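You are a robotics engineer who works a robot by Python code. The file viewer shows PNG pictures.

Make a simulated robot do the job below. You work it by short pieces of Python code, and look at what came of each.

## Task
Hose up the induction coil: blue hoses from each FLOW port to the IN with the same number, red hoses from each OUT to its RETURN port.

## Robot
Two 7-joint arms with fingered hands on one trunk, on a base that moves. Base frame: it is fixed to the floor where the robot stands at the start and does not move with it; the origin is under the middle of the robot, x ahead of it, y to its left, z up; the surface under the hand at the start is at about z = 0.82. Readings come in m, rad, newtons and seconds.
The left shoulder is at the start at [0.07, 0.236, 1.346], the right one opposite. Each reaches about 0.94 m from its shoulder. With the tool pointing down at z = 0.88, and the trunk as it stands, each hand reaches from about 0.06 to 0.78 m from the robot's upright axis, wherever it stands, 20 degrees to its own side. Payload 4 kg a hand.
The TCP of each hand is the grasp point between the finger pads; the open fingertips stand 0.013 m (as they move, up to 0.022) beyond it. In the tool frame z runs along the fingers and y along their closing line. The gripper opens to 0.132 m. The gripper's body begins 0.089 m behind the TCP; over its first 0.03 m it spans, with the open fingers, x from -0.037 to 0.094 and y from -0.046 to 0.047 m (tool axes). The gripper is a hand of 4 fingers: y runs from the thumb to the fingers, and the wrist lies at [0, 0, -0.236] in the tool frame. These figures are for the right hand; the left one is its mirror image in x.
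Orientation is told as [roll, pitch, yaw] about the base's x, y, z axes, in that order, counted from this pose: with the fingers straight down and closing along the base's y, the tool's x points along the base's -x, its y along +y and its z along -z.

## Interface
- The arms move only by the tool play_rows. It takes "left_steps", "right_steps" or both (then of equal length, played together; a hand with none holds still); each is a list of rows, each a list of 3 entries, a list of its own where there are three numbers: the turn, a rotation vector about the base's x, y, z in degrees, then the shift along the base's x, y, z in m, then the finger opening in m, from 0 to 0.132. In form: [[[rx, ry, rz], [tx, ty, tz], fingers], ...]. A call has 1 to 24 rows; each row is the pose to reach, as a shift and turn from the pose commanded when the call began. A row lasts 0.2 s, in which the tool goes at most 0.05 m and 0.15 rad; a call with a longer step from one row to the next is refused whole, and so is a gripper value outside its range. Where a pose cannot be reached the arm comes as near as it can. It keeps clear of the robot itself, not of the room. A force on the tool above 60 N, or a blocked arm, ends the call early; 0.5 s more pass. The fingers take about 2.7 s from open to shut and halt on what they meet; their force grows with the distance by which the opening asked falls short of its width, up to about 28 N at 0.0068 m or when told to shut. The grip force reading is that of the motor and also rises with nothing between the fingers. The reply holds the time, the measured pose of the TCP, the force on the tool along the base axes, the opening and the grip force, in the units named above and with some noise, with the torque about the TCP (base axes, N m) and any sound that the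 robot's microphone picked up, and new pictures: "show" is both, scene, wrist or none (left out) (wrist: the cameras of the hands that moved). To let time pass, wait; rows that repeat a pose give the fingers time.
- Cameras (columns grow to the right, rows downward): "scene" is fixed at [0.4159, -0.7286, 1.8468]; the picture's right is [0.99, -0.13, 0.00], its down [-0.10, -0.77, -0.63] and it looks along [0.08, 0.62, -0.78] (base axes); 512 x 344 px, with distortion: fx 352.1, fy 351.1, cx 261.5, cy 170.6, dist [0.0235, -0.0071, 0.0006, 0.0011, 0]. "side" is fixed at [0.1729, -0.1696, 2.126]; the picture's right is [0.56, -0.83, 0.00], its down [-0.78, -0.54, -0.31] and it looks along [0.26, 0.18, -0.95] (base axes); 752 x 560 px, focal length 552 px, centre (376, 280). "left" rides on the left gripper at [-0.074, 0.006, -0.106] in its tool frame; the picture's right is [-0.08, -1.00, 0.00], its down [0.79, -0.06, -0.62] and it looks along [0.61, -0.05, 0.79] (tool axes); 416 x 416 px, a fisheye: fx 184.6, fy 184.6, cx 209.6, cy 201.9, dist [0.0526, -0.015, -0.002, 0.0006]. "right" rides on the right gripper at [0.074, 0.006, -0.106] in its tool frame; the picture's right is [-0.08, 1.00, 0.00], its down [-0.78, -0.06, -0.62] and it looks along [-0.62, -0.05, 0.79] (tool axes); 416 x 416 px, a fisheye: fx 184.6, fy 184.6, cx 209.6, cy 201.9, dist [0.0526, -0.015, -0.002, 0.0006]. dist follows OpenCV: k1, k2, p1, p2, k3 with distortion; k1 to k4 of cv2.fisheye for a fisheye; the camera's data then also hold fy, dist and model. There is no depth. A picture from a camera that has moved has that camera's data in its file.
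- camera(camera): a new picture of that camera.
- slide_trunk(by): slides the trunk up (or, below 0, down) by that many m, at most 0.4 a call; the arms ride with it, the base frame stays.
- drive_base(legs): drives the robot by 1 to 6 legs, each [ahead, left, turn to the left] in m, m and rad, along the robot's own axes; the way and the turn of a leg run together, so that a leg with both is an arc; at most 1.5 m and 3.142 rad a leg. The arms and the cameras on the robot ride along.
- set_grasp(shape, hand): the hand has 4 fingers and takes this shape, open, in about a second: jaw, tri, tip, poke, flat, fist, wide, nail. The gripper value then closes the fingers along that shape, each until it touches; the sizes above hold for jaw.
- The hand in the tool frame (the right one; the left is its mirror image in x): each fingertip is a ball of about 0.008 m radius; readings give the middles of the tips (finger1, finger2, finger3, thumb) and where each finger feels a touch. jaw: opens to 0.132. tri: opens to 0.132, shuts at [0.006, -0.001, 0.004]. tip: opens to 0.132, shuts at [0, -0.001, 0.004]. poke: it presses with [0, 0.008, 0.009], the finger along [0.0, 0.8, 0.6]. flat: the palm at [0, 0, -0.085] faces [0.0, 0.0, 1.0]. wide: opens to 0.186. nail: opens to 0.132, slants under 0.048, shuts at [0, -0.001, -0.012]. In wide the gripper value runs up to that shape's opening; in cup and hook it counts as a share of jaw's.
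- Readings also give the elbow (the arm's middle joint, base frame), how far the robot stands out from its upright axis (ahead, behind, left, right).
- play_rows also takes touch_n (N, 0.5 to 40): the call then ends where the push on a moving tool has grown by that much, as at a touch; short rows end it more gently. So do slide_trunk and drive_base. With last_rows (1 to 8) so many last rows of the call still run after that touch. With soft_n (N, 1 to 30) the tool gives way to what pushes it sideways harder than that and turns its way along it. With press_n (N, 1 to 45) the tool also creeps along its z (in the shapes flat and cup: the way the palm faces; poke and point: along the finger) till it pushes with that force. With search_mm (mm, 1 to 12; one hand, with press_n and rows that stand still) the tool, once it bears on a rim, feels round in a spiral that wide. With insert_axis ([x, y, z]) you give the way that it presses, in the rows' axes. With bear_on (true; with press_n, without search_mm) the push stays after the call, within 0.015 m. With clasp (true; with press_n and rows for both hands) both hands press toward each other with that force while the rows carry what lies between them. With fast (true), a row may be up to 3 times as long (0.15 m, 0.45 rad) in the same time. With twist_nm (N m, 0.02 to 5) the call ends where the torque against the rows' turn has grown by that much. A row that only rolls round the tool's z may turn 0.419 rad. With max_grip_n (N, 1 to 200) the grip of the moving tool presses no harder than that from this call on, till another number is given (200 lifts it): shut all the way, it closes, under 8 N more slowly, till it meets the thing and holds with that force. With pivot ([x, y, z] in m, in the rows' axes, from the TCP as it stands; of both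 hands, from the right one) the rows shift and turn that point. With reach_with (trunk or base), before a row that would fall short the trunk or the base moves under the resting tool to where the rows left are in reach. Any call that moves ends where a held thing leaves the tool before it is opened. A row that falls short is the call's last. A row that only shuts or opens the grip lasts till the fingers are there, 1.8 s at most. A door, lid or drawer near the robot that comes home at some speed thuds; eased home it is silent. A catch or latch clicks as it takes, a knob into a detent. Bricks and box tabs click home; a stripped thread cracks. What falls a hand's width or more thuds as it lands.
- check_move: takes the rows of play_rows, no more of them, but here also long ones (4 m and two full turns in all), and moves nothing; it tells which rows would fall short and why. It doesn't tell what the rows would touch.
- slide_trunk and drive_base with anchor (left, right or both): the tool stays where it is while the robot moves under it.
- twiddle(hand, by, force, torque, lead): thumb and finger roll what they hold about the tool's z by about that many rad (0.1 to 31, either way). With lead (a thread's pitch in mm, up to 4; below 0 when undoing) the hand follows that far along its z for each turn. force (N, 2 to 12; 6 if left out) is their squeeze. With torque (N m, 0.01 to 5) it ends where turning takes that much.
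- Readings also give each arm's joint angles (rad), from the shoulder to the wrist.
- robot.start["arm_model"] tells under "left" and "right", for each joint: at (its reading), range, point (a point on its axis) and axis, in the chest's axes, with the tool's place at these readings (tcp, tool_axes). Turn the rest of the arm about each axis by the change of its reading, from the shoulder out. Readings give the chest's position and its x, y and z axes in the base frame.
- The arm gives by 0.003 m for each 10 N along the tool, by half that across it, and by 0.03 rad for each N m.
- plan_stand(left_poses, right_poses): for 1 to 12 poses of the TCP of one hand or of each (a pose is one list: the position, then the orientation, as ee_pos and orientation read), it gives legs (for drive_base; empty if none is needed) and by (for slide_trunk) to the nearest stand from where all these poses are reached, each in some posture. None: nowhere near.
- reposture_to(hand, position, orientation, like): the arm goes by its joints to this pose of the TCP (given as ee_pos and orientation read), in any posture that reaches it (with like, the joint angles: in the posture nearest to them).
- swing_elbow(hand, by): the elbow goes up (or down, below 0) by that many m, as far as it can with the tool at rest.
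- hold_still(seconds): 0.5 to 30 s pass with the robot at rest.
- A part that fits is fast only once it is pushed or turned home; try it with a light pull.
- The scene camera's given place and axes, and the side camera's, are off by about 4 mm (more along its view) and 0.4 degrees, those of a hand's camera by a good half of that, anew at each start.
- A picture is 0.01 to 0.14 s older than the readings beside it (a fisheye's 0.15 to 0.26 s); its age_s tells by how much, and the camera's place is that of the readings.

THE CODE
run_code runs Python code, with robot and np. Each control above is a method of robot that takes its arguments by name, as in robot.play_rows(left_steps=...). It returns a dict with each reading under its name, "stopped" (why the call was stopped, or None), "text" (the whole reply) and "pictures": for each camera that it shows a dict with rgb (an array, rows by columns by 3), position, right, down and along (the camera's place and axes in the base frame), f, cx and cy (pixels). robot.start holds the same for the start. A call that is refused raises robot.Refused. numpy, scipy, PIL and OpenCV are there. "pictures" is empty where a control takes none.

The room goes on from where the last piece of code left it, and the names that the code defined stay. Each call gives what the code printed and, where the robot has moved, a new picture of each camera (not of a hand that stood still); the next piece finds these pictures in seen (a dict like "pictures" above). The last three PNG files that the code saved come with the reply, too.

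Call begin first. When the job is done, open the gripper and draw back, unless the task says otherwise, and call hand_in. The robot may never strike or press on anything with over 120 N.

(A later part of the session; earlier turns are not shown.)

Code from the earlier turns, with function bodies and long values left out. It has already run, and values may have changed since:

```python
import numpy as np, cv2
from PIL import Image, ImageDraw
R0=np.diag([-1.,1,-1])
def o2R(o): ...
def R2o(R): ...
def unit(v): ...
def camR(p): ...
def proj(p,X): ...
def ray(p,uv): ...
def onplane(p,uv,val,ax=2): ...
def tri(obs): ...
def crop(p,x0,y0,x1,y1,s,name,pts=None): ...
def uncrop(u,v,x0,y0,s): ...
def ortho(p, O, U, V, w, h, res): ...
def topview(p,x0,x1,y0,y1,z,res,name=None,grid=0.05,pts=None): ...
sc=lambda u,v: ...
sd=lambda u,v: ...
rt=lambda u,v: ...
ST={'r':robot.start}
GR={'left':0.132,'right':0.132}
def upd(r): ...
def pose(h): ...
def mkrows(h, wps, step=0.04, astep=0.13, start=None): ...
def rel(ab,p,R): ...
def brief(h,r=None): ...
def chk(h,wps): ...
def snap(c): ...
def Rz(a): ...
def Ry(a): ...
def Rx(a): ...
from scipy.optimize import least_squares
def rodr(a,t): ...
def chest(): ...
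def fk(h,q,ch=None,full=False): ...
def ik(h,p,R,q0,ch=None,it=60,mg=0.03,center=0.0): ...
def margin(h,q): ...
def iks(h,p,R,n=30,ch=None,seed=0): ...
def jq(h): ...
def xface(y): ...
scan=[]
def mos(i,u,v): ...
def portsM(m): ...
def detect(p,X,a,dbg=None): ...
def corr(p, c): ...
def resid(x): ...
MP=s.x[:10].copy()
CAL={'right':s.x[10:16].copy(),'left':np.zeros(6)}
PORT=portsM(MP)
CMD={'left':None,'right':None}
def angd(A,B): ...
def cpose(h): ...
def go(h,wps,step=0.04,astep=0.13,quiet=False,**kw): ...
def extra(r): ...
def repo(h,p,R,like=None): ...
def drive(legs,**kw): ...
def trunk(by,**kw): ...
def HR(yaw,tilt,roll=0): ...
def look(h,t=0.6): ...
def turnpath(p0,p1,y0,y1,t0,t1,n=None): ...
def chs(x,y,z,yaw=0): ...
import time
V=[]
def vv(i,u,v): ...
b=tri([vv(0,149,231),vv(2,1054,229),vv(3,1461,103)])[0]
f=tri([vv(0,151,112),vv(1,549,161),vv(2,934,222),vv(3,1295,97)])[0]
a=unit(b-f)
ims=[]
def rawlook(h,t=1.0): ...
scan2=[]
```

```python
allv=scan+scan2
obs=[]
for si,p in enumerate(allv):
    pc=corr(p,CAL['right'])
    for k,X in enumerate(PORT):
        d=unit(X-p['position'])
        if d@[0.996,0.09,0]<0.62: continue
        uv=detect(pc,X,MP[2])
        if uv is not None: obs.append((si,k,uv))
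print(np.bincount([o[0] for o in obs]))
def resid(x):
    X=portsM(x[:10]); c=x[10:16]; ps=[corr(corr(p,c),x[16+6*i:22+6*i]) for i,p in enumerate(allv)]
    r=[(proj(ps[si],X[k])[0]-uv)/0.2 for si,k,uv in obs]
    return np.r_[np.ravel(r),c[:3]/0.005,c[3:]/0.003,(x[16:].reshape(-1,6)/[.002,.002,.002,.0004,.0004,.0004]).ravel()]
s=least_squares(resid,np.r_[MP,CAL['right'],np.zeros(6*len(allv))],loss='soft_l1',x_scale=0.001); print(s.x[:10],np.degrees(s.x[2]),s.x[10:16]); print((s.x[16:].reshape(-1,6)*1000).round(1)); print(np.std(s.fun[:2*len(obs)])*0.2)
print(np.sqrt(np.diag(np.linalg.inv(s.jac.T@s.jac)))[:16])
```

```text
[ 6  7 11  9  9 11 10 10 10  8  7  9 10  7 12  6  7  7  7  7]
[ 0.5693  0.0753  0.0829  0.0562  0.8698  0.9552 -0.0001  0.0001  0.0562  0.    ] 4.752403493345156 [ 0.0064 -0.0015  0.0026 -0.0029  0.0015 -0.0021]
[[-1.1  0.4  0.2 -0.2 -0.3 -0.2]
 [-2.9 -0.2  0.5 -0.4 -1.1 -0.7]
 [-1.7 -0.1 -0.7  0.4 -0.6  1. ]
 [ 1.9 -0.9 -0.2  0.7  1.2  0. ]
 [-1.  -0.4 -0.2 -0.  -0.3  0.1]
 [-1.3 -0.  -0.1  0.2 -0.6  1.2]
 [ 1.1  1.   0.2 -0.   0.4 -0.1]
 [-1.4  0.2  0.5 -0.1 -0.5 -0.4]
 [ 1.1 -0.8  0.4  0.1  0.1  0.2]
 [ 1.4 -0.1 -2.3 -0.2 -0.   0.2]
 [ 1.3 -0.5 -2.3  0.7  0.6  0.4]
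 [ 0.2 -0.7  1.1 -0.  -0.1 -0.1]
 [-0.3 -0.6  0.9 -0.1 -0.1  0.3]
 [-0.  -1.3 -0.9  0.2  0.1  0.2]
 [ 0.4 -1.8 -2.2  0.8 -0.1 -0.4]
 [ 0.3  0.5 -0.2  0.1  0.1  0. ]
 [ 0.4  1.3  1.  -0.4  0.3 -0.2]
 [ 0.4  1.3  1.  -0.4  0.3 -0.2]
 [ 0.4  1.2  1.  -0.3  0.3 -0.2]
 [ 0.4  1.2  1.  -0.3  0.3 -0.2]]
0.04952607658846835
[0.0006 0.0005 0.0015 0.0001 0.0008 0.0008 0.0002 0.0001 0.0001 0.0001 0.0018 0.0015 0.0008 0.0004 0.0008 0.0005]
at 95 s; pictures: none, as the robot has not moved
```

```python
MP=s.x[:10].copy(); oldcal=CAL['right'].copy(); CAL['right']=s.x[10:16].copy(); PORT=portsM(MP); print(PORT[[0,9,10,19]])
lib5=r'''
from scipy import ndimage as ni
PARTS=[(0.0035,0.016,0.004,2),(0.016,0.0285,0.0099,2),(0.0285,0.051,0.009,1),(0.051,0.059,0.006,3),(0.059,0.069,0.004,1)]
SS=3
def _raytab():
    g=(np.arange(416*SS)+0.5)/SS-0.5; u,v=np.meshgrid(g,g); x=(u-209.6)/184.6; y=(v-201.9)/184.6; td=np.hypot(x,y); k=[0.0526,-0.015,-0.002,0.0006]; th=td.copy()
    for i in range(20): th=td/(1+k[0]*th**2+k[1]*th**4+k[2]*th**6+k[3]*th**8)
    s=np.sin(th)/np.maximum(td,1e-9); return np.stack([x*s,y*s,np.cos(th)],-1).astype(np.float32)
RT=_raytab()
def cast(p,tip,a,D):
    M=camR(p); o=(M@(p['position']-tip)).astype(np.float32); b=(M@(-a)).astype(np.float32)
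    os_=o@b; ds=D@b; op=o-os_*b; A=np.maximum(1-ds*ds,1e-9); B=D@op; C=op@op
    best=np.full(ds.shape,9.,np.float32); lab=np.zeros(ds.shape,np.uint8); dss=np.where(np.abs(ds)<1e-6,1e-6,ds)
    for s0,s1,r,l in PARTS:
        disc=B*B-A*(C-r*r); sq=np.sqrt(np.maximum(disc,0)); t0=(-B-sq)/A; t1=(-B+sq)/A
        u0=(s0-os_)/dss; u1=(s1-os_)/dss; te=np.maximum(t0,np.minimum(u0,u1)); tx=np.minimum(t1,np.maximum(u0,u1))
        hit=(disc>0)&(te<tx)&(te>0)&(te<best); best[hit]=te[hit]; lab[hit]=l
    oc=o-0.004*b; Bq=D@oc; disc=Bq*Bq-(oc@oc-0.004**2); te=-Bq-np.sqrt(np.maximum(disc,0)); hit=(disc>0)&(te<best)&(te>0); lab[hit]=2
    return lab
def feats(rgb,col):
    im=rgb.astype(np.float32); R,G,B=im[...,0],im[...,1],im[...,2]
    if col=='r': c=np.clip(((R-np.maximum(G,B))/(R+10)-0.27)/0.17,0,1)
    else: c=np.clip(((B-R)/(B+10)-0.08)/0.3,0,1)
    y=np.clip(((G-B)/(G+10)-0.43)/0.15,0,1); y=np.maximum(y,np.clip((G-205)/25,0,1)*np.clip((G-B-25)/20,0,1))
    return c,y
def axis(yaw,pitch=0): return np.array([np.cos(yaw)*np.cos(pitch),np.sin(yaw)*np.cos(pitch),np.sin(pitch)])
GS=0.042
def roi(p,tip,a,m):
    uv=proj(p,[tip-a*s for s in (0,0.02,0.04,0.069)]); d=np.linalg.norm(tip-a*0.04-p['position']); m=m+0.011/d*200
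    x0,y0=np.clip(np.floor(uv.min(0)-m),0,415).astype(int); x1,y1=np.clip(np.ceil(uv.max(0)+m),1,416).astype(int); return x0,y0,x1,y1
def down(m): return m.reshape(m.shape[0]//SS,SS,m.shape[1]//SS,SS).mean((1,3))
def fitplug(views,col,model,x0,steps,prior=None,sigs=(3,1.5,0.7),wb=0.7,wc=1.0):
    # model(x)->(tip,a)
    x=np.array(x0,float); steps=np.array(steps,float)
    for sg in sigs:
        data=[]
        for p in views:
            tip,a=model(x); X0,Y0,X1,Y1=roi(p,tip,a,6+3*sg); D=RT[Y0*SS:Y1*SS,X0*SS:X1*SS]
            c,y=feats(p['rgb'][Y0:Y1,X0:X1],col); sil=down(cast(p,tip,a,D)>0)>0
            W=ni.distance_transform_edt(~sil)<3+3*sg
            uv=proj(p,[tip-a*0.064,tip-a*0.05]); dd=unit(uv[0]-uv[1]); yy,xx=np.mgrid[Y0:Y1,X0:X1]
            W&=((xx-uv[0,0])*dd[0]+(yy-uv[0,1])*dd[1])<0
            data.append((p,D,c,y,W.astype(np.float32)))
        def res(x):
            tip,a=model(x); out=[]
            for p,D,c,y,W in data:
                lab=cast(p,tip,a,D)
                out+=[wc*cv2.GaussianBlur(((down(lab==1)-c)*W).astype(np.float32),(0,0),sg).ravel(),wb*cv2.GaussianBlur(((down(lab==2)-y)*W).astype(np.float32),(0,0),sg).ravel()]
            if prior is not None: out.append(prior(x))
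            return np.concatenate(out)
        r=res(x)
        for it in range(8):
            J=np.array([(res(x+np.eye(len(x))[i]*steps[i]*sg)-res(x-np.eye(len(x))[i]*steps[i]*sg))/(2*sg) for i in range(len(x))]).T
            dx=-np.linalg.solve(J.T@J+1e-3*np.eye(len(x)),J.T@r)*steps
            for f in (1.5,1,0.4):
                r2=res(x+f*dx)
                if r2@r2<r@r: x=x+f*dx; r=r2; break
            else: break
            if np.abs(dx/steps).max()<0.1: break
    return x,float(r@r)/len(views)
def overlay(p,tip,a,half=45,s=5,pts=None,ctr=None):
    uv=proj(p,tip-a*0.025 if ctr is None else ctr)[0]; x0=int(np.clip(uv[0]-half,0,416-2*half)); y0=int(np.clip(uv[1]-half,0,416-2*half))
    im=np.array(crop(p,x0,y0,x0+2*half,y0+2*half,s,None,pts)); lab=cast(p,tip,a,RT[y0*SS:(y0+2*half)*SS,x0*SS:(x0+2*half)*SS])
    lab=cv2.resize(lab,im.shape[1::-1],interpolation=cv2.INTER_NEAREST); e=(lab!=np.roll(lab,1,0))|(lab!=np.roll(lab,1,1))
    yy,xx=np.mgrid[:e.shape[0],:e.shape[1]]; im[e&((xx+yy)%6<3)]=(0,255,255)
    return np.ascontiguousarray(np.rot90(im,2))
def save(ims,name='a.png'):
    H=max(i.shape[0] for i in ims); Image.fromarray(np.hstack([np.pad(i,((0,H-i.shape[0]),(0,2),(0,0))) for i in ims])).save(name)
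def mtable(z):
    return lambda x:(np.array([x[0],x[1],z])+GS*axis(x[2]),axis(x[2]))
def mfree(x): return (x[:3]+GS*axis(x[3],x[4]),axis(x[3],x[4]))
'''
open('lib5.py','w').write(lib5); exec(lib5)
V2=[corr(corr(v,-oldcal),CAL['right']) for v in V]
t0=time.time()
x,c=fitplug(V2,'r',mfree,[0.268,-0.194,0.829,np.radians(172),0],[.0005,.0005,.0005,.02,.02]); print(x,np.degrees(x[3:]),c,time.time()-t0)
save([overlay(v,*mfree(x),half=55,s=3.5) for v in V2])
for v in V2:
    x1,c=fitplug([v],'r',mtable(x[2]),[x[0],x[1],x[3]],[.0005,.0005,.02]); print(x1,np.degrees(x1[2]),c)
```

```text
[[ 0.5483  0.3275  0.8698]
 [ 0.5903 -0.1769  0.8698]
 [ 0.5482  0.3276  0.9552]
 [ 0.5902 -0.1768  0.9552]]
[ 0.2716 -0.1919  0.8296  2.9706 -0.0491] [170.2021  -2.8157] 93.91398620605469 4.0894153118133545
[ 0.2705 -0.1913  2.9881] 171.20804987876588 51.04262924194336
[ 0.2717 -0.1924  2.9885] 171.22756161719747 66.9488296508789
[ 0.2721 -0.1928  2.9935] 171.51661616282507 97.22460174560547
[ 0.2713 -0.1916  2.9881] 171.2061225836778 84.36964416503906
at 95 s; pictures: a.png
```

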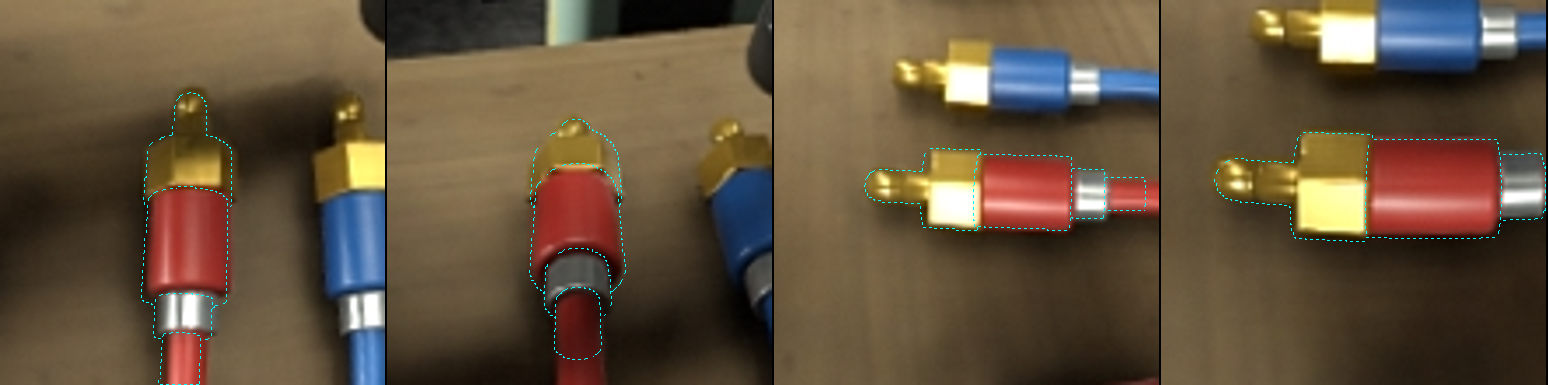

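```python
PARTS=[(0.0035,0.016,0.004,2),(0.016,0.028,0.0096,2),(0.028,0.050,0.0088,1),(0.050,0.058,0.0059,3),(0.058,0.069,0.004,1)]
GS=0.041; ZP=0.8292; TILT=25
CT=np.array([0,-0.001,0.003])
_extra=extra
def extra(r):
    t=dict(r); t['text']='\n'.join(l for l in r['text'].split('\n') if 'joints allow a turn' not in l); _extra(t)
def tcp_for(g,R): return np.array(g)-R@CT
h='right'
g=np.array([0.2706,-0.1918,ZP]); yaw=171
go(h,[([0.45,-0.05,0.98],HR(5,25),None)]+turnpath([0.45,-0.05,0.98],g+[0,0,0.08],5,yaw,25,15),quiet=True)
go(h,[(g+[0,0,0.045],HR(yaw,10),0.034)]*2)
v=look(h)
x,c=fitplug([v],'r',mtable(ZP),[g[0],g[1],np.radians(yaw)],[.0005,.0005,.02]); print(x,np.degrees(x[2]),c)
g=np.array([x[0],x[1],ZP]); yaw=np.degrees(x[2]); R=HR(yaw,TILT)
go(h,[(tcp_for(g,R)+[0,0,0.025],R,0.03)]*2)
v2=look(h); print(ST['r']['right_fingertips'])
x2,c=fitplug([v2],'r',mtable(ZP),x,[.0005,.0005,.02]); print(x2,np.degrees(x2[2]),c)
save([overlay(v,*mtable(ZP)(x),half=60,s=4),overlay(v2,*mtable(ZP)(x),half=60,s=4,pts=[v2['tcp'][0]+v2['tcp'][1]@t for t in ST['r']['right_fingertips']])])
```

```text
right t 102.2 pos [0.2701, -0.1907, 0.8737] o [-0.003, -0.177, 2.986] F [0.1, -0.3, -0.1] w 0.0948 gf 0.1 q [ 1.08  0.66 -1.76  1.63 -1.17 -0.26 -2.05] stopped: None
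[ 0.2693 -0.1919  2.9837] 170.95177786121857 34.348388671875
right t 104.3 pos [0.2696, -0.1935, 0.8556] o [-0.004, -0.435, 2.986] F [0.9, 0.0, 0.4] w 0.0298 gf 0.0 q [ 1.09  0.51 -1.82  1.28 -1.25  0.09 -2.22] stopped: None
[[0.023, 0.0989, -0.0092], [0.0006, 0.0227, 0.005], [-0.0229, 0.1037, -0.0131], [0.0, -0.0248, 0.0039]]
[ 0.2729 -0.1924  2.9912] 171.38328536577438 48.655975341796875
at 105 s; pictures: scene, right, side, a.png
```

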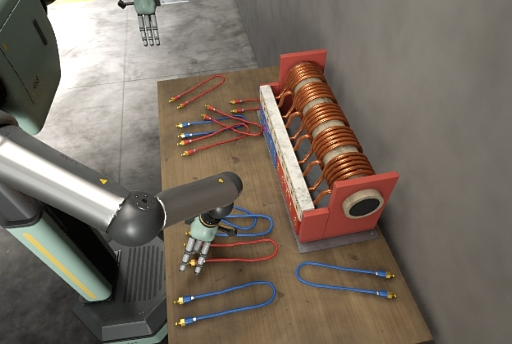

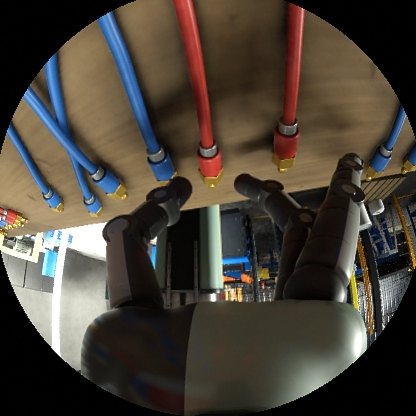

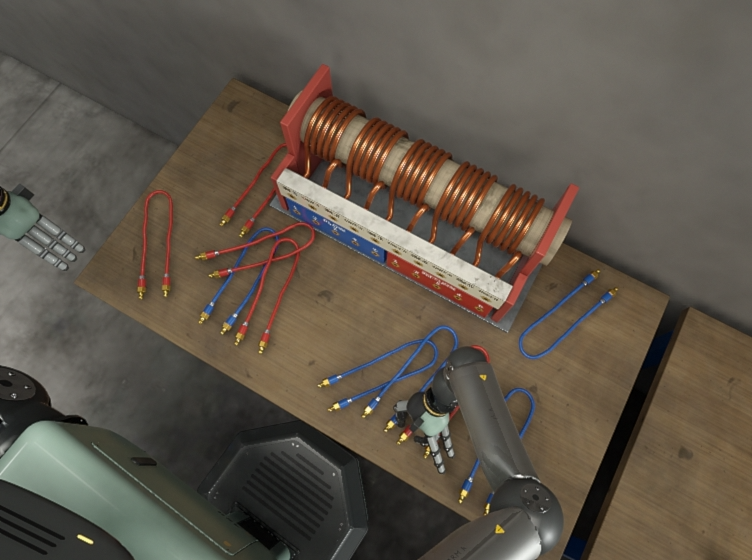

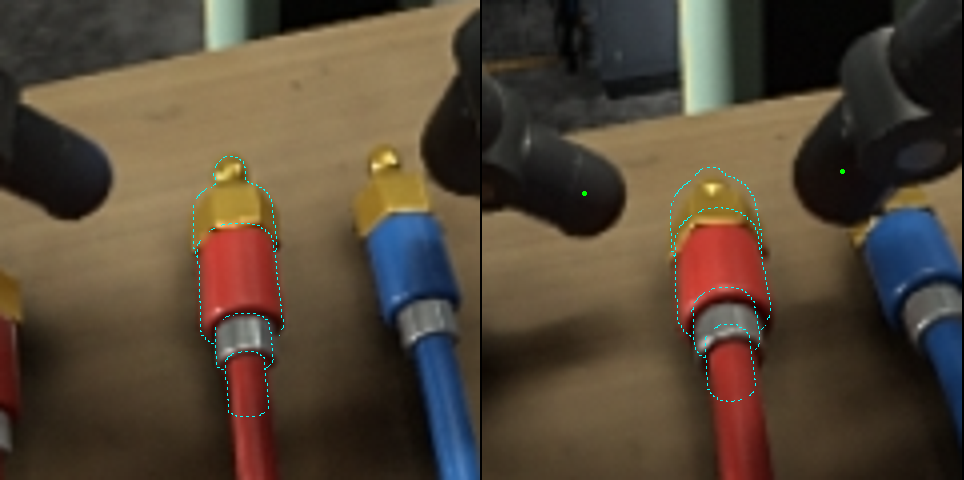

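```python
for i in range(2):
    v3=look(h,1.0); x3,c=fitplug([v3],'r',mtable(ZP),x,[.0005,.0005,.02]); print(x3,np.degrees(x3[2]),c,v3['tcp'][0],v3['position'],v3['along'])
print(v2['tcp'][0],v2['position'],v2['along'])
print(fk(h,jq(h))[0])
xx,c=fitplug([v,v3],'r',mfree,[x[0],x[1],ZP,x[2],0],[.0005,.0005,.0005,.02,.02]); print(xx,c)
```

```text
[ 0.2725 -0.1927  2.9978] 171.75953163537065 45.07633590698242 [ 0.2694 -0.1938  0.8558] [ 0.3807 -0.2145  0.9222] [-0.8723  0.1849 -0.4527]
[ 0.2725 -0.1927  2.9941] 171.5500199953897 44.448150634765625 [ 0.2694 -0.1938  0.8558] [ 0.3807 -0.2145  0.9222] [-0.8723  0.1849 -0.4527]
[ 0.2695 -0.1937  0.8557] [ 0.3808 -0.2145  0.9221] [-0.8725  0.1849 -0.4523]
[ 0.2658 -0.1934  0.8578]
[ 0.2659 -0.1913  0.8241  2.9937  0.0175] 47.074729919433594
at 107 s; pictures: scene, side
```

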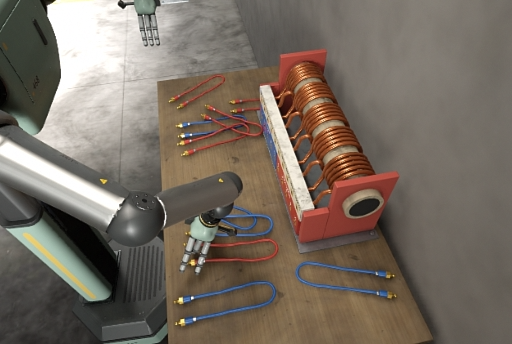

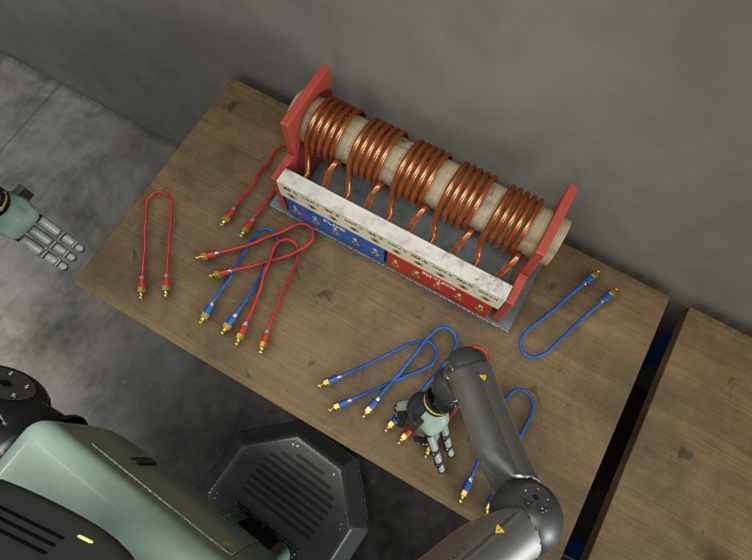

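```python
g=np.array([0.2705,-0.1924,ZP]); yaw=171.3; R=HR(yaw,TILT)
go(h,[(tcp_for(g,R)+[0,0,0.018],R,0.026)]*2,quiet=True)
r=go(h,[(tcp_for(g,R)+[0,0,-0.005],R,None)],step=0.002,touch_n=3)
print(r['text'])
v=look(h)
x2,c=fitplug([v],'r',mtable(ZP),x,[.0005,.0005,.02]); print(x2,np.degrees(x2[2]),c)
tips=[v['tcp'][0]+v['tcp'][1]@t for t in ST['r']['right_fingertips']]; print(np.array(tips))
save([overlay(v,*mtable(ZP)(x2),half=60,s=4,pts=tips)])
```

```text
>> stopped in row 9 (right hand): the force on the tool changed by as much as was asked; the commanded pose now lies on the row's line, as far along as the tool got
right t 110.0 pos [0.2713, -0.1945, 0.8347] o [-0.004, -0.433, 2.986] F [0.6, 0.2, 0.4] w 0.0268 gf 0.0 q [ 1.07  0.47 -1.83  1.2  -1.22  0.09 -2.26] stopped: stopped in row 9 (right hand): the force on the tool changed by as much as was asked; the commanded pose now lies on the row's line, as far along as the tool got
   off by 0.0078 0.007
clock: 110.0
left_ee_pos: [0.1515, 0.6215, 1.1005]
left_orientation: [0.002, -0.003, -3.14]
left_force: [0.2, -0.8, 1.1]
left_torque: [-0.03, 0.02, 0.02]
left_grip_width: 0.1318
left_grip_force: 0.1
left_shape: jaw
left_fingertips: [[-0.0234, 0.0748, 0.0043], [-0.0009, 0.0746, 0.005], [0.0231, 0.0744, 0.005], [-0.0002, -0.075, 0.0038]]
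left_joint angles: [0.387, 2.009, -0.991, 1.904, -0.915, 0.209, 0.112]
left_elbow: [-0.0836, 0.5625, 1.5735]
right_ee_pos: [0.2713, -0.1945, 0.8347]
right_orientation: [-0.004, -0.433, 2.986]
right_force: [0.6, 0.2, 0.4]
right_torque: [0.02, -0.04, 0.02]
right_grip_width: 0.0268
right_grip_force: 0.0
right_shape: tip
right_fingertips: [[0.0238, 0.1017, -0.012], [0.0002, 0.0207, 0.0052], [-0.0229, 0.1026, -0.0122], [-0.0006, -0.0216, 0.0033]]
right_joint angles: [1.066, 0.469, -1.834, 1.196, -1.22, 0.093, -2.255]
right_elbow: [0.2276, -0.3638, 1.291]
right joints allow a turn about the tool's z of: [5.411, -1.047]
trunk travel left (down, up): [-0.934, 0.006]
robot x, y, heading: [-0.1229, 0.0008, -0.003]
stands out: [0.585, 0.288, 0.708, 0.444]
chest position: [-0.1198, 0.0023, 1.4547]
chest axes: [[1.0, 0.0, -0.0027], [0.0, 1.0, -0.0013], [0.0027, 0.0013, 1.0]]
stopped in row 9 (right hand): the force on the tool changed by as much as was asked; the commanded pose now lies on the row's line, as far along as the tool got
[ 0.2695 -0.1917  2.9888] 171.24357867601142 51.55167770385742
[[ 0.2816 -0.2989  0.8354]
 [ 0.266  -0.2144  0.83  ]
 [ 0.2396 -0.2933  0.8552]
 [ 0.2727 -0.1727  0.8322]]
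at 111 s; pictures: scene, right, side, a.png
```

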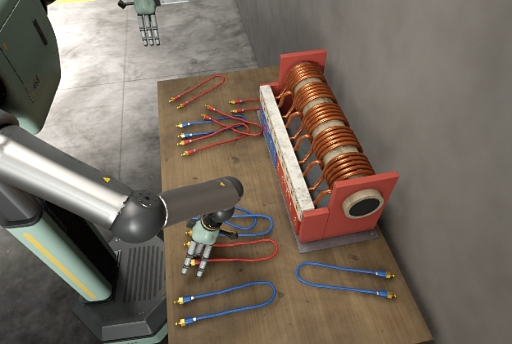

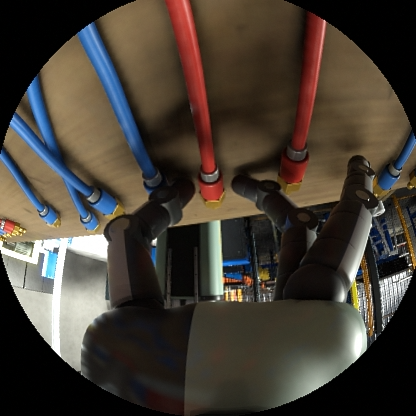

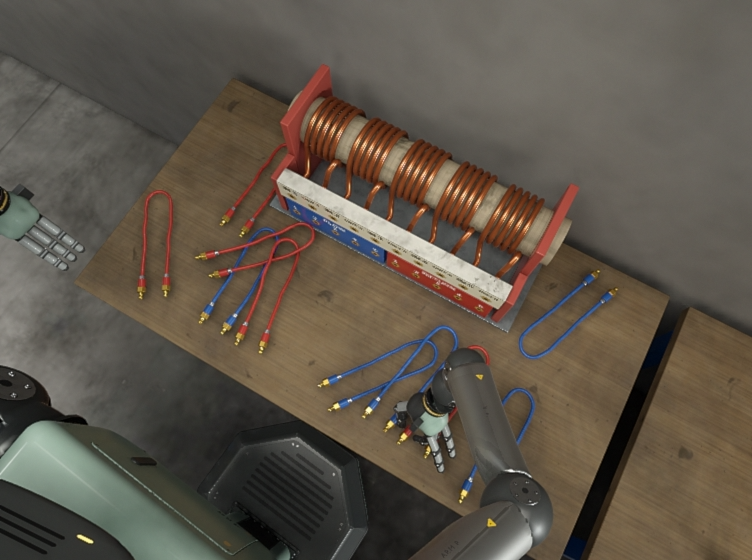

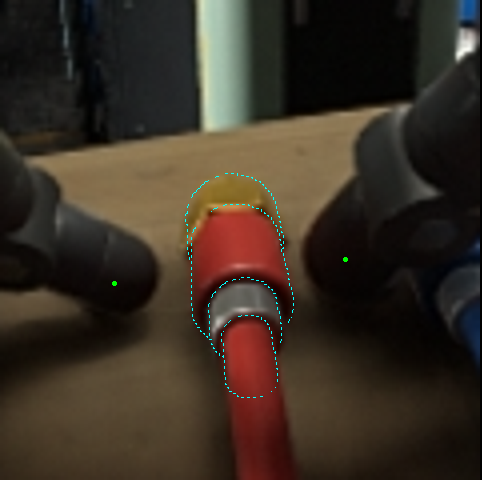

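```python
def inhand(v,col,x0=None,pr=1.0):
    # pose of the plug in the frame of the hand (x along plug, z up, for a nominal grasp)
    p,R=v['tcp']; N=R@(Ry(-TILT)@R0).T; g0=p+R@CT
    def model(x):
        a=N@axis(x[3],x[4]); return g0+N@x[:3]+GS*a,a
    x0=np.zeros(5) if x0 is None else x0
    x,c=fitplug([v],col,model,x0,[.0006,.0004,.0004,.02,.02],prior=lambda x:pr*x/np.array([0.002,0.003,0.001,0.5,0.3]),sigs=(2,1,0.7))
    return x,c,model
def tipsw(v,h='right'): return [v['tcp'][0]+v['tcp'][1]@t for t in ST['r'][h+'_fingertips']]
p,R=cpose(h)
go(h,[(p+[-0.0005,0.001,-0.0015],R,None)],step=0.002)
r=go(h,[(None,None,0.0)]*3); print(r['right_fingertips'])
v=look(h); xa,c,m=inhand(v,'r'); print(xa,c); o1=overlay(v,*m(xa),half=40,s=5,pts=tipsw(v))
p,R=cpose(h)
r=go(h,[(p+[0.005,0,0.05],R,None)],step=0.01); print(r['right_fingertips'])
v=look(h); xb,c,m=inhand(v,'r'); print(xb,c); o2=overlay(v,*m(xb),half=40,s=5,pts=tipsw(v))
save([o1,o2])
```

```text
>> right_touch: [-, -, -, [0.0052, -0.0251, 0.0134]]
right t 111.1 pos [0.2705, -0.1916, 0.8348] o [-0.006, -0.433, 2.986] F [-0.5, -0.3, 2.3] w 0.0273 gf 0.1 q [ 1.07  0.47 -1.83  1.19 -1.22  0.09 -2.26] stopped: None
   >> right_touch: [-, [0.0011, 0.0091, 0.0057], -, [0.0009, -0.0104, 0.0051]]
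right t 112.2 pos [0.2715, -0.1909, 0.8345] o [-0.005, -0.432, 2.986] F [0.3, 0.0, 3.3] w 0.0178 gf 26.3 q [ 1.06  0.47 -1.83  1.19 -1.22  0.09 -2.26] stopped: None
[[0.023, 0.0997, -0.0093], [0.0002, 0.0144, 0.0038], [-0.0233, 0.0992, -0.0093], [0.0001, -0.0172, 0.0033]]
[-0.0036  0.0014 -0.0002 -0.0128 -0.0497] 65.07011873273845
   >> stopped in row 4 (right hand): the held thing left the tool; the commanded pose is now the measured one
right t 114.1 pos [0.2715, -0.1923, 0.8519] o [-0.001, -0.433, 2.986] F [0.4, 0.8, 0.2] w 0.004 gf 0.0 q [ 1.09  0.49 -1.82  1.25 -1.25  0.09 -2.23] stopped: stopped in row 4 (right hand): the held thing left the tool; the commanded pose is now the measured one
   off by 0.0318 0.003
[[0.0232, 0.0997, -0.0103], [0.0003, 0.0091, 0.0048], [-0.0224, 0.102, -0.0116], [-0.0009, -0.0121, 0.0029]]
[-0.0116 -0.0009 -0.0051 -0.1388 -0.6254] 154.33251054563578
at 115 s; pictures: scene, right, side, a.png
```

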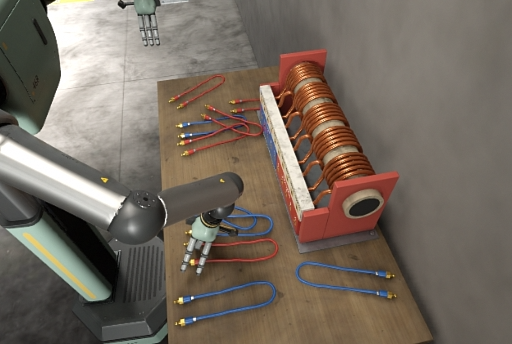

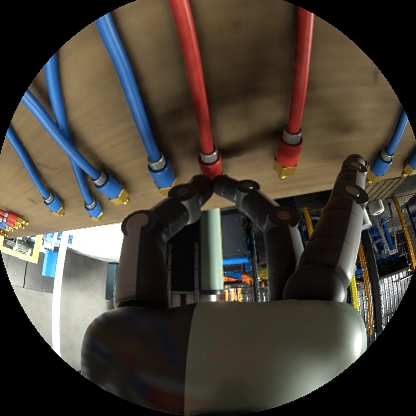

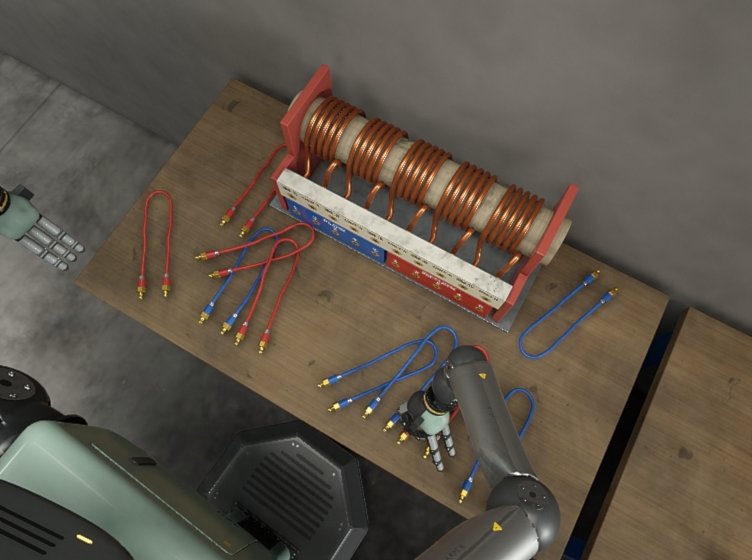

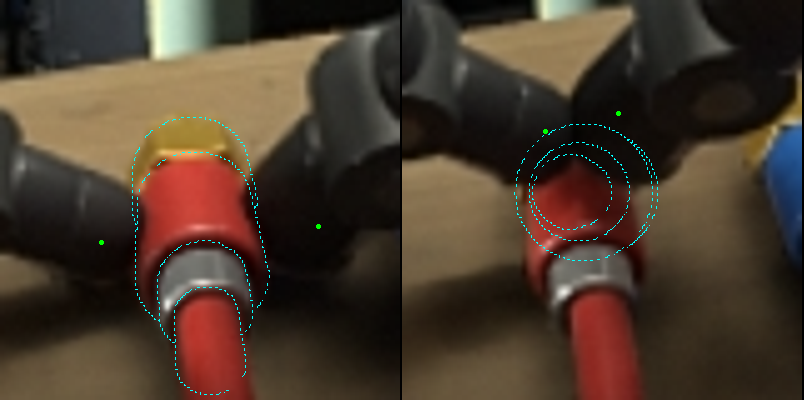

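```python
p,R=cpose(h)
go(h,[(p+[0,0,0.05],R,0.028),([0.36,0.14,0.90],HR(150,0),None)],quiet=True)
ims=[]
for shp in ('tip','nail'):
    upd(robot.set_grasp(shape=shp,hand=h))
    for t in (0,25):
        go(h,[([0.36,0.14,0.87],HR(150,t),0.02)],quiet=True); go(h,[(None,None,0.02)],quiet=True)
        print(shp,t,'free',ST['r']['right_fingertips'],ST['r']['right_grip_width'])
        go(h,[([0.36,0.14,0.845],None,None)],quiet=True)
        r=go(h,[([0.36,0.14,0.81],None,None)],step=0.002,touch_n=4,quiet=True)
        p,R=cpose(h); r=go(h,[(p,R,None)]*4,press_n=3,quiet=True); print('  z',r['right_ee_pos'],r['right_force'],r['right_fingertips'])
        v=look(h); print(np.array(tipsw(v))[:,2]); ims.append(np.ascontiguousarray(np.rot90(np.array(crop(v,130,140,300,250,3,None,tipsw(v))),2)))
        go(h,[([0.36,0.14,0.87],None,None)],quiet=True)
Image.fromarray(np.vstack([np.hstack(ims[:2]),np.hstack(ims[2:])])).save('a.png')
```

```text
>> right hand out of reach, approached as far as the arm can: row 1 (row 1: the arm would meet the robot's body; short by 0.009 m and 0.0 rad)
   off by 0.0083 0.004
tip 0 free [[0.023, 0.0982, -0.0076], [-0.0002, 0.0161, 0.005], [-0.022, 0.1027, -0.0122], [0.0009, -0.0189, 0.003]] 0.0201
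   >> right hand out of reach, approached as far as the arm can: row 1 (row 1: the arm would meet the robot's body; short by 0.029 m and 0.0 rad)
   FELL SHORT
   off by 0.0305 0.003
   >> right hand out of reach, approached as far as the arm can: row 2 (row 2: the arm would meet the robot's body; short by 0.003 m and 0.0 rad)
   FELL SHORT
   off by 0.0642 0.003
   >> right hand out of reach, approached as far as the arm can: row 4 (row 4: the arm would meet the robot's body; short by 0.0 m and 0.0 rad)
   off by 0.0035 0.0
  z [0.3611, 0.1399, 0.8708] [0.3, -0.4, 0.2] [[0.0239, 0.1013, -0.0125], [0.0002, 0.0178, 0.0054], [-0.0227, 0.1021, -0.0118], [0.0003, -0.0198, 0.0033]]
[0.8831 0.8654 0.8824 0.8677]
   >> right hand out of reach, approached as far as the arm can: row 1 (row 1: the arm would meet the robot's body; short by 0.001 m and 0.087 rad)
   FELL SHORT
   off by 0.0011 0.423
tip 25 free [[0.0239, 0.1013, -0.0125], [0.0002, 0.0178, 0.0054], [-0.0227, 0.1021, -0.0118], [0.0003, -0.0198, 0.0033]] 0.0205
   >> right hand out of reach, approached as far as the arm can: row 1 (row 1: the arm would meet the robot's body; short by 0.024 m and 0.0 rad)
   FELL SHORT
   off by 0.0242 0.0
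   >> right hand out of reach, approached as far as the arm can: row 2 (row 2: the arm would meet the robot's body; short by 0.003 m and 0.0 rad)
   FELL SHORT
   off by 0.0592 0.0
   >> right hand out of reach, approached as far as the arm can: row 1 (row 1: the arm would meet the robot's body; short by 0.0 m and 0.0 rad)
  z [0.3599, 0.141, 0.8674] [0.2, 0.3, 0.1] [[0.0239, 0.1013, -0.0125], [0.0002, 0.0178, 0.0054], [-0.0227, 0.1021, -0.0118], [0.0003, -0.0198, 0.0033]]
[0.8793 0.862  0.8792 0.8643]
nail 0 free [[0.0239, 0.1013, -0.0125], [0.0003, 0.0326, -0.009], [-0.0227, 0.1021, -0.0118], [-0.0004, -0.0469, 0.0035]] 0.0661
   >> right hand out of reach, approached as far as the arm can: row 1 (row 1: the arm would meet the robot's body; short by 0.025 m and 0.0 rad)
   FELL SHORT
   off by 0.0269 0.005
   >> right hand out of reach, approached as far as the arm can: row 2 (row 2: the arm would meet the robot's body; short by 0.004 m and 0.0 rad)
   FELL SHORT
   off by 0.0619 0.0
   >> right hand out of reach, approached as far as the arm can: row 1 (row 1: the arm would meet the robot's body; short by 0.0 m and 0.0 rad)
  z [0.3603, 0.1392, 0.8711] [-0.1, -0.3, -0.6] [[0.0227, 0.1024, -0.0121], [0.0007, 0.0178, -0.0107], [-0.0233, 0.0958, -0.0061], [-0.0007, -0.0203, -0.0128]]
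[0.8837 0.882  0.8777 0.8839]
   >> right hand out of reach, approached as far as the arm can: row 1 (row 1: the arm would meet the robot's body; short by 0.0 m and 0.105 rad)
   FELL SHORT
   off by 0.0019 0.435
nail 25 free [[0.0227, 0.1024, -0.0121], [0.0007, 0.0178, -0.0107], [-0.0233, 0.0958, -0.0061], [-0.0007, -0.0203, -0.0128]] 0.0208
   >> right hand out of reach, approached as far as the arm can: row 1 (row 1: the arm would meet the robot's body; short by 0.024 m and 0.0 rad)
   FELL SHORT
   off by 0.0236 0.002
   >> right hand out of reach, approached as far as the arm can: row 2 (row 2: the arm would meet the robot's body; short by 0.004 m and 0.0 rad)
   FELL SHORT
   off by 0.0587 0.0
   >> right hand out of reach, approached as far as the arm can: row 1 (row 1: the arm would meet the robot's body; short by 0.0 m and 0.0 rad)
  z [0.3589, 0.139, 0.8687] [0.0, -0.1, 0.5] [[0.0227, 0.1024, -0.0121], [0.0007, 0.0178, -0.0107], [-0.0233, 0.0958, -0.0061], [-0.0007, -0.0203, -0.0128]]
[0.8814 0.8795 0.8754 0.8814]
at 138 s; pictures: scene, right, side, a.png
```

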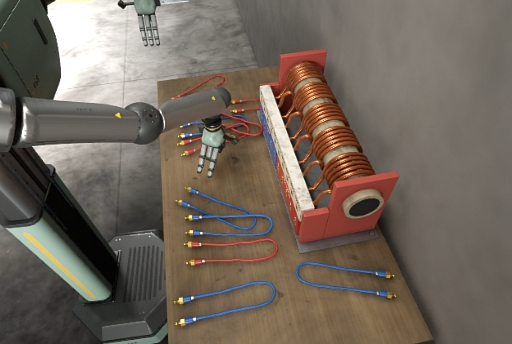

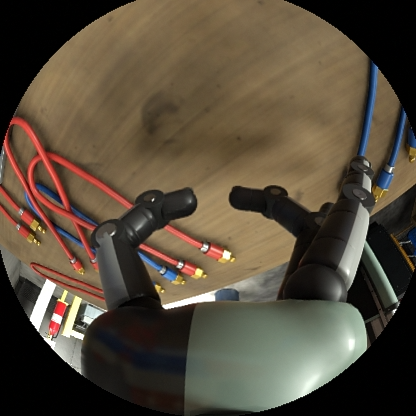

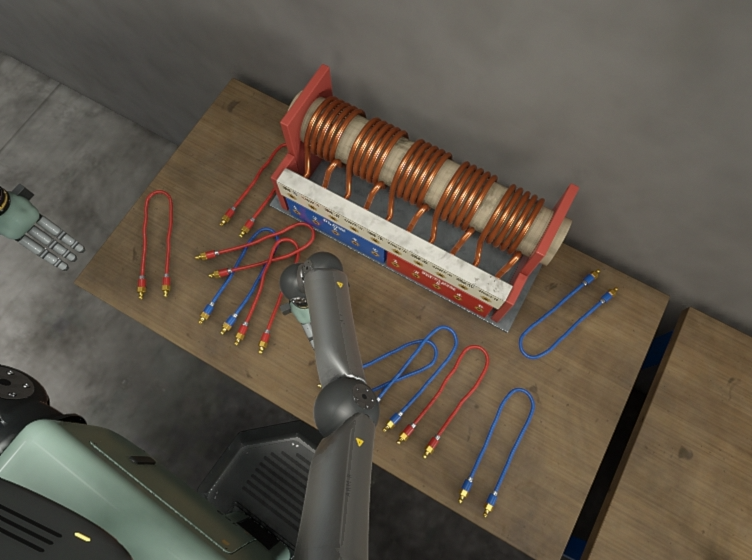

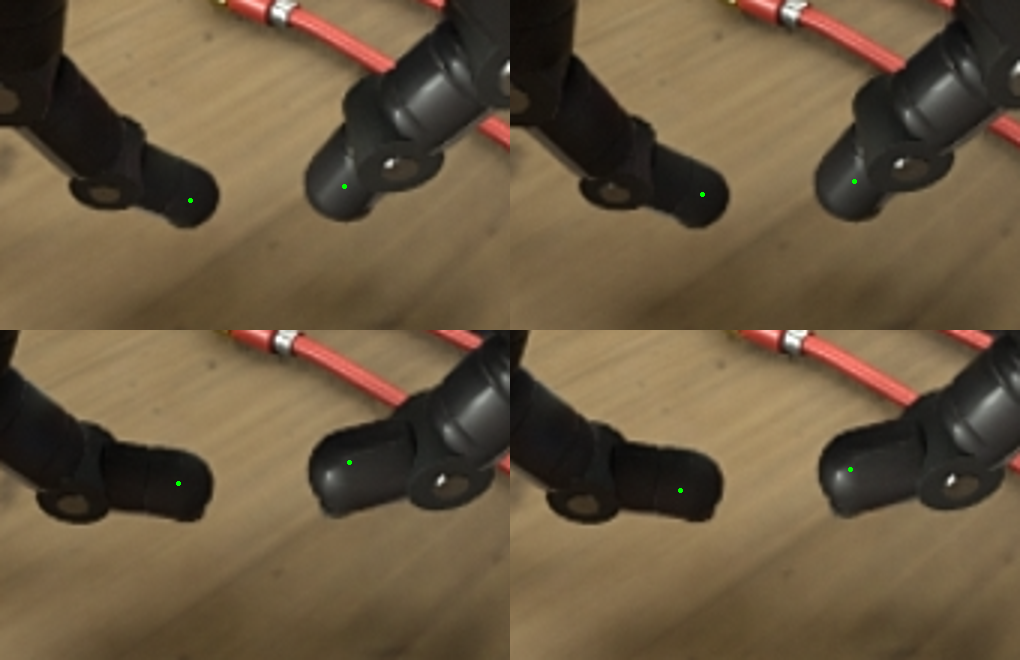

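```python
class Short(Exception): pass
def go(h,wps,step=0.04,astep=0.13,quiet=True,**kw):
    p,R=cpose(h); ab=mkrows(h,wps,step,astep,(p,R)); r=None
    for i in range(0,len(ab),24):
        ch=ab[i:i+24]
        r=upd(robot.play_rows(**{h+'_steps':rel(ch,p,R)},**kw)); GR[h]=ch[-1][2]; extra(r)
        p,R=ch[-1][0],ch[-1][1]; CMD[h]=(p,R)
        if r['stopped'] or 'press_n' in kw or 'soft_n' in kw: CMD[h]=None; break
        if 'out of reach' in r['text'] and (np.linalg.norm(pose(h)[0]-p)>0.004 or angd(pose(h)[1],R)>0.03):
            CMD[h]=None; brief(h,r); raise Short('fell short')
    if not quiet: brief(h,r)
    if r['stopped'] and 'touch_n' not in kw and 'press_n' not in kw: brief(h,r); raise Short(r['stopped'])
    return r
def brief(h,r=None):
    r=r or ST['r']
    print(h,'t',r.get('clock'),'pos',r[h+'_ee_pos'],'o',r[h+'_orientation'],'F',r[h+'_force'],'w',r[h+'_grip_width'],'gf',r[h+'_grip_force'],'q',np.round(r[h+'_joint angles'],2))
def extra(r):
    t=dict(r); t['text']='\n'.join(l.replace('; the commanded pose now lies on the row\'s line, as far along as the tool got','').replace('the force on the tool changed by as much as was asked','touch') for l in r['text'].split('\n') if 'joints allow a turn' not in l); _extra(t)
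go(h,[([0.38,0.1,0.92],HR(150,0),None),([0.46,0.0,0.90],HR(80,0),None)])
ims=[]
for shp,t in (('nail',0),('tip',0),('tip',25)):
    if ST['r']['right_shape']!=shp: upd(robot.set_grasp(shape=shp,hand=h))
    go(h,[([0.46,0.0,0.86],HR(80,t),0.02)]); go(h,[(None,None,0.02)]*2)
    print(shp,t,'free',ST['r']['right_fingertips'],ST['r']['right_grip_width'])
    go(h,[([0.46,0.0,0.845],None,None)])
    r=go(h,[([0.46,0.0,0.81],None,None)],step=0.002,touch_n=4)
    p,R=cpose(h); r=go(h,[(p,R,None)]*4,press_n=3); print('  z',r['right_ee_pos'],r['right_force'],r['right_fingertips'])
    v=look(h); print(np.array(tipsw(v))[:,2]); ims.append(np.ascontiguousarray(np.rot90(np.array(crop(v,130,140,300,250,3,None,tipsw(v))),2)))
    go(h,[([0.46,0.0,0.87],None,None)])
save(ims)
```

```text
nail 0 free [[0.0227, 0.1024, -0.0121], [0.0007, 0.0178, -0.0107], [-0.0232, 0.0949, -0.0061], [-0.0007, -0.0203, -0.0128]] 0.0208
   >> right_touch: [-, [0.0003, 0.018, -0.003], [-0.0224, 0.1011, -0.0028], [0.0001, -0.0211, -0.0025]] | stopped in row 17 (right hand): touch
   >> right_touch: [-, [0.0005, 0.0178, -0.0032], -, [-0.0005, -0.0194, -0.0031]]
  z [0.4604, -0.0002, 0.8161] [1.2, 0.0, 1.5] [[0.0227, 0.1024, -0.0121], [0.0007, 0.0178, -0.0107], [-0.0231, 0.1015, -0.0106], [-0.0001, -0.0185, -0.0122]]
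[0.8293 0.8283 0.8278 0.8294]
tip 0 free [[0.0227, 0.1024, -0.0121], [-0.0007, 0.0249, 0.0057], [-0.0233, 0.1007, -0.0097], [0.0003, -0.0418, 0.0036]] 0.0497
   >> right_touch: [-, [-0.0026, 0.0168, 0.0134], -, [-0.0028, -0.0211, 0.0139]] | stopped in row 7 (right hand): touch
   >> right_touch: [-, -, -, [-0.002, -0.0219, 0.0151]]
  z [0.4611, 0.0026, 0.8334] [-0.8, 0.3, 3.4] [[0.023, 0.0979, -0.0083], [-0.0003, 0.0179, 0.0046], [-0.023, 0.102, -0.0117], [0.0004, -0.019, 0.0047]]
[0.8412 0.8287 0.8444 0.8288]
tip 25 free [[0.0228, 0.1013, -0.0111], [-0.0003, 0.0179, 0.0046], [-0.023, 0.102, -0.0117], [0.0002, -0.0198, 0.005]] 0.02
   >> right_touch: [-, -, -, [0.0066, -0.0213, 0.0143]] | stopped in row 8 (right hand): touch
   >> right_touch: [-, -, -, [0.0063, -0.0223, 0.0157]]
  z [0.4595, -0.0014, 0.8364] [-0.9, 0.0, 3.3] [[0.0228, 0.1013, -0.0111], [-0.0003, 0.0179, 0.0046], [-0.023, 0.102, -0.0117], [0.0004, -0.0198, 0.0038]]
[0.8353 0.8306 0.8551 0.8312]
at 166 s; pictures: scene, right, side, a.png
```

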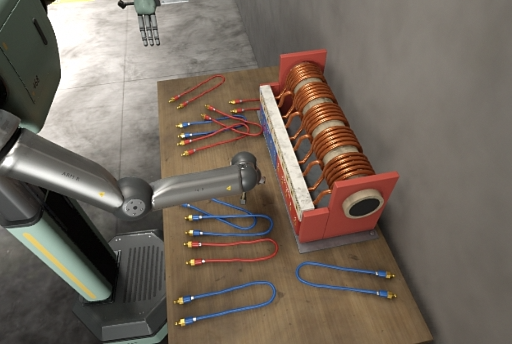

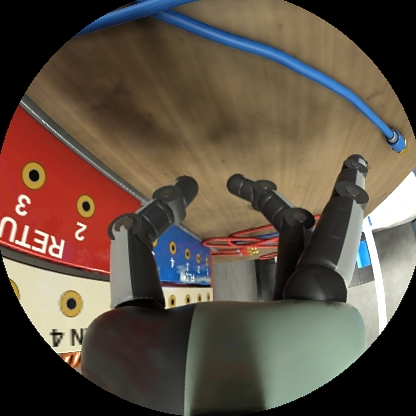

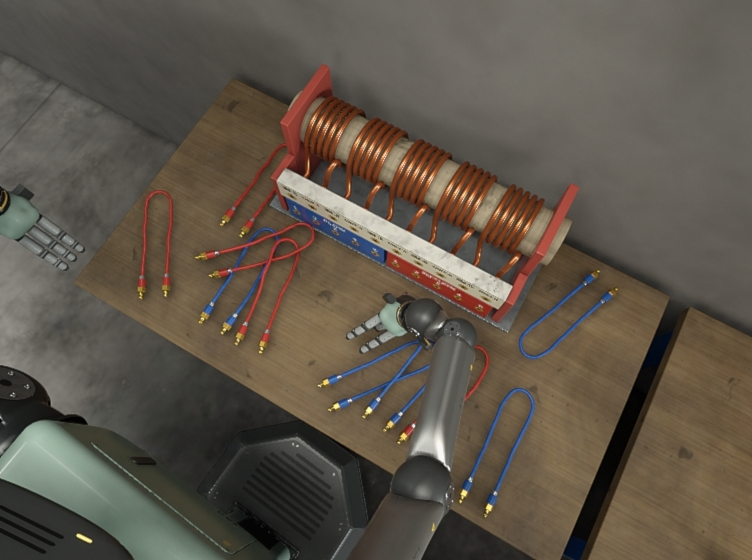

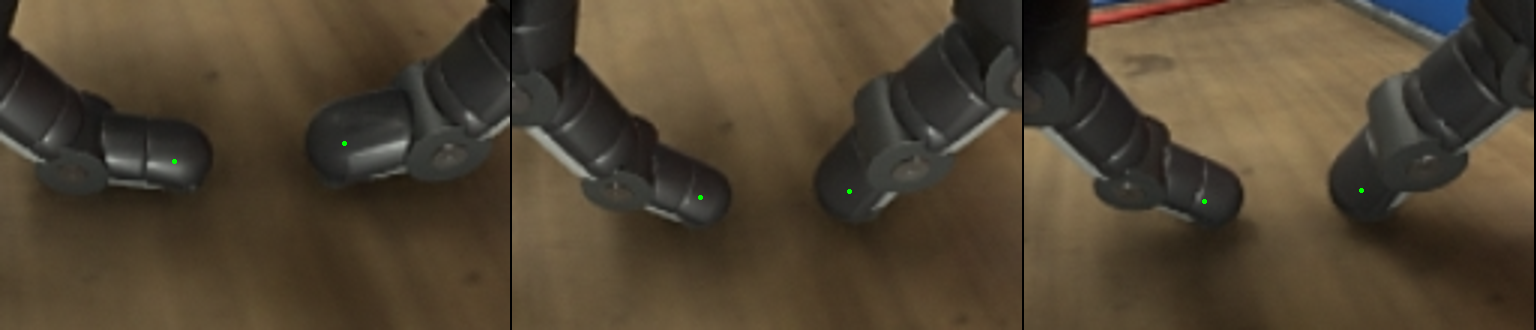

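```python
ZT=0.819; ZP=0.8285; CT=np.array([0,-0.001,0.0042]); GS=0.043
def shp(h,s):
    if ST['r'][h+'_shape']!=s: upd(robot.set_grasp(shape=s,hand=h)); GR[h]=0.132
def locate(h,g,yaw,col,dz=0.04,tilt=10,op=0.03):
    R=HR(yaw,tilt); go(h,[(tcp_for([g[0],g[1],ZP],R)+[0,0,dz],R,op)]); go(h,[(None,None,op)])
    v=look(h); x,c=fitplug([v],col,mtable(ZP),[g[0],g[1],np.radians(yaw)],[.0005,.0005,.02])
    ny=np.degrees(x[2]); print('located',x[:2],round(ny,1),'cost',round(c))
    return x[:2],ny,overlay(v,*mtable(ZP)(x),half=50,s=4)
def grab(h,g,yaw,tilt,N,op=0.026,press=3):
    R=HR(yaw,tilt); p=tcp_for([g[0],g[1],ZP],R)
    go(h,[(p+[0,0,0.014],R,op)]); go(h,[(None,None,op)])
    go(h,[(p+[0,0,-0.006],R,None)],step=0.002,touch_n=3)
    p1,R1=cpose(h)
    r=go(h,[([p[0],p[1],p1[2]],R,None)]+[(None,None,0.0)]*6,press_n=press,insert_axis=[0,0,-1],max_grip_n=N,quiet=False); print(r[h+'_fingertips'])
TILT=12
go(h,turnpath([0.46,0,0.89],[0.27,-0.19,0.89],80,171,25,10))
g,yaw,o0=locate(h,[0.271,-0.192],171,'r')
grab(h,g,yaw,TILT,10)
v=look(h); xa,c,m=inhand(v,'r'); print(xa,c); o1=overlay(v,*m(xa),half=40,s=5,pts=tipsw(v))
p,R=cpose(h)
try:
    r=go(h,[(p+[0.003,0,0.04],R,None)],step=0.008,quiet=False); print(r['right_fingertips'])
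finally:
    v=look(h); xb,c,m=inhand(v,'r'); print(xb,c); o2=overlay(v,*m(xb),half=40,s=5,pts=tipsw(v))
    save([o0,o1,o2])
```

```text
located [ 0.2724 -0.1912] 172.0 cost 30
   >> right_touch: [-, -, -, [0.0061, -0.0248, 0.0146]] | stopped in row 8 (right hand): touch
   >> right_touch: [-, [0.0006, 0.0097, 0.0068], -, [0.0004, -0.0116, 0.0075]]
right t 176.7 pos [0.2736, -0.1924, 0.8358] o [0.001, -0.212, 2.998] F [0.1, 0.0, 2.5] w 0.0156 gf 9.9 q [ 0.97  0.6  -1.68  1.45 -1.18 -0.26 -2.19]
[[0.0231, 0.0883, 0.0002], [0.0005, 0.0156, 0.0051], [-0.0231, 0.0802, 0.0031], [0.0001, -0.0167, 0.0028]]
[-0.0024  0.0006  0.0001 -0.0001 -0.0492] 52.57894607170483
   >> stopped in row 5 (right hand): the held thing left the tool; the commanded pose is now the measured one
right t 178.6 pos [0.2752, -0.1931, 0.8538] o [0.003, -0.212, 2.998] F [-0.1, -1.1, -0.7] w 0.0001 gf 2.2 q [ 0.99  0.62 -1.66  1.51 -1.22 -0.26 -2.15]
right t 178.6 pos [0.2752, -0.1931, 0.8538] o [0.003, -0.212, 2.998] F [-0.1, -1.1, -0.7] w 0.0001 gf 2.2 q [ 0.99  0.62 -1.66  1.51 -1.22 -0.26 -2.15]
[-0.0065 -0.0033 -0.0013 -0.3393 -0.6304] 67.95886637304777
Traceback (most recent call last):
  File "code27", line 23, in <module>
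    r=go(h,[(p+[0.003,0,0.04],R,None)],step=0.008,quiet=False); print(r['right_fingertips'])
  File "code26", line 13, in go
    if r['stopped'] and 'touch_n' not in kw and 'press_n' not in kw: brief(h,r); raise Short(r['stopped'])
                                                                                 ^^^^^^^^^^^^^^^^^^^^^^^^^
Short: stopped in row 5 (right hand): the held thing left the tool; the commanded pose is now the measured one
at 179 s; pictures: scene, right, side, a.png
```

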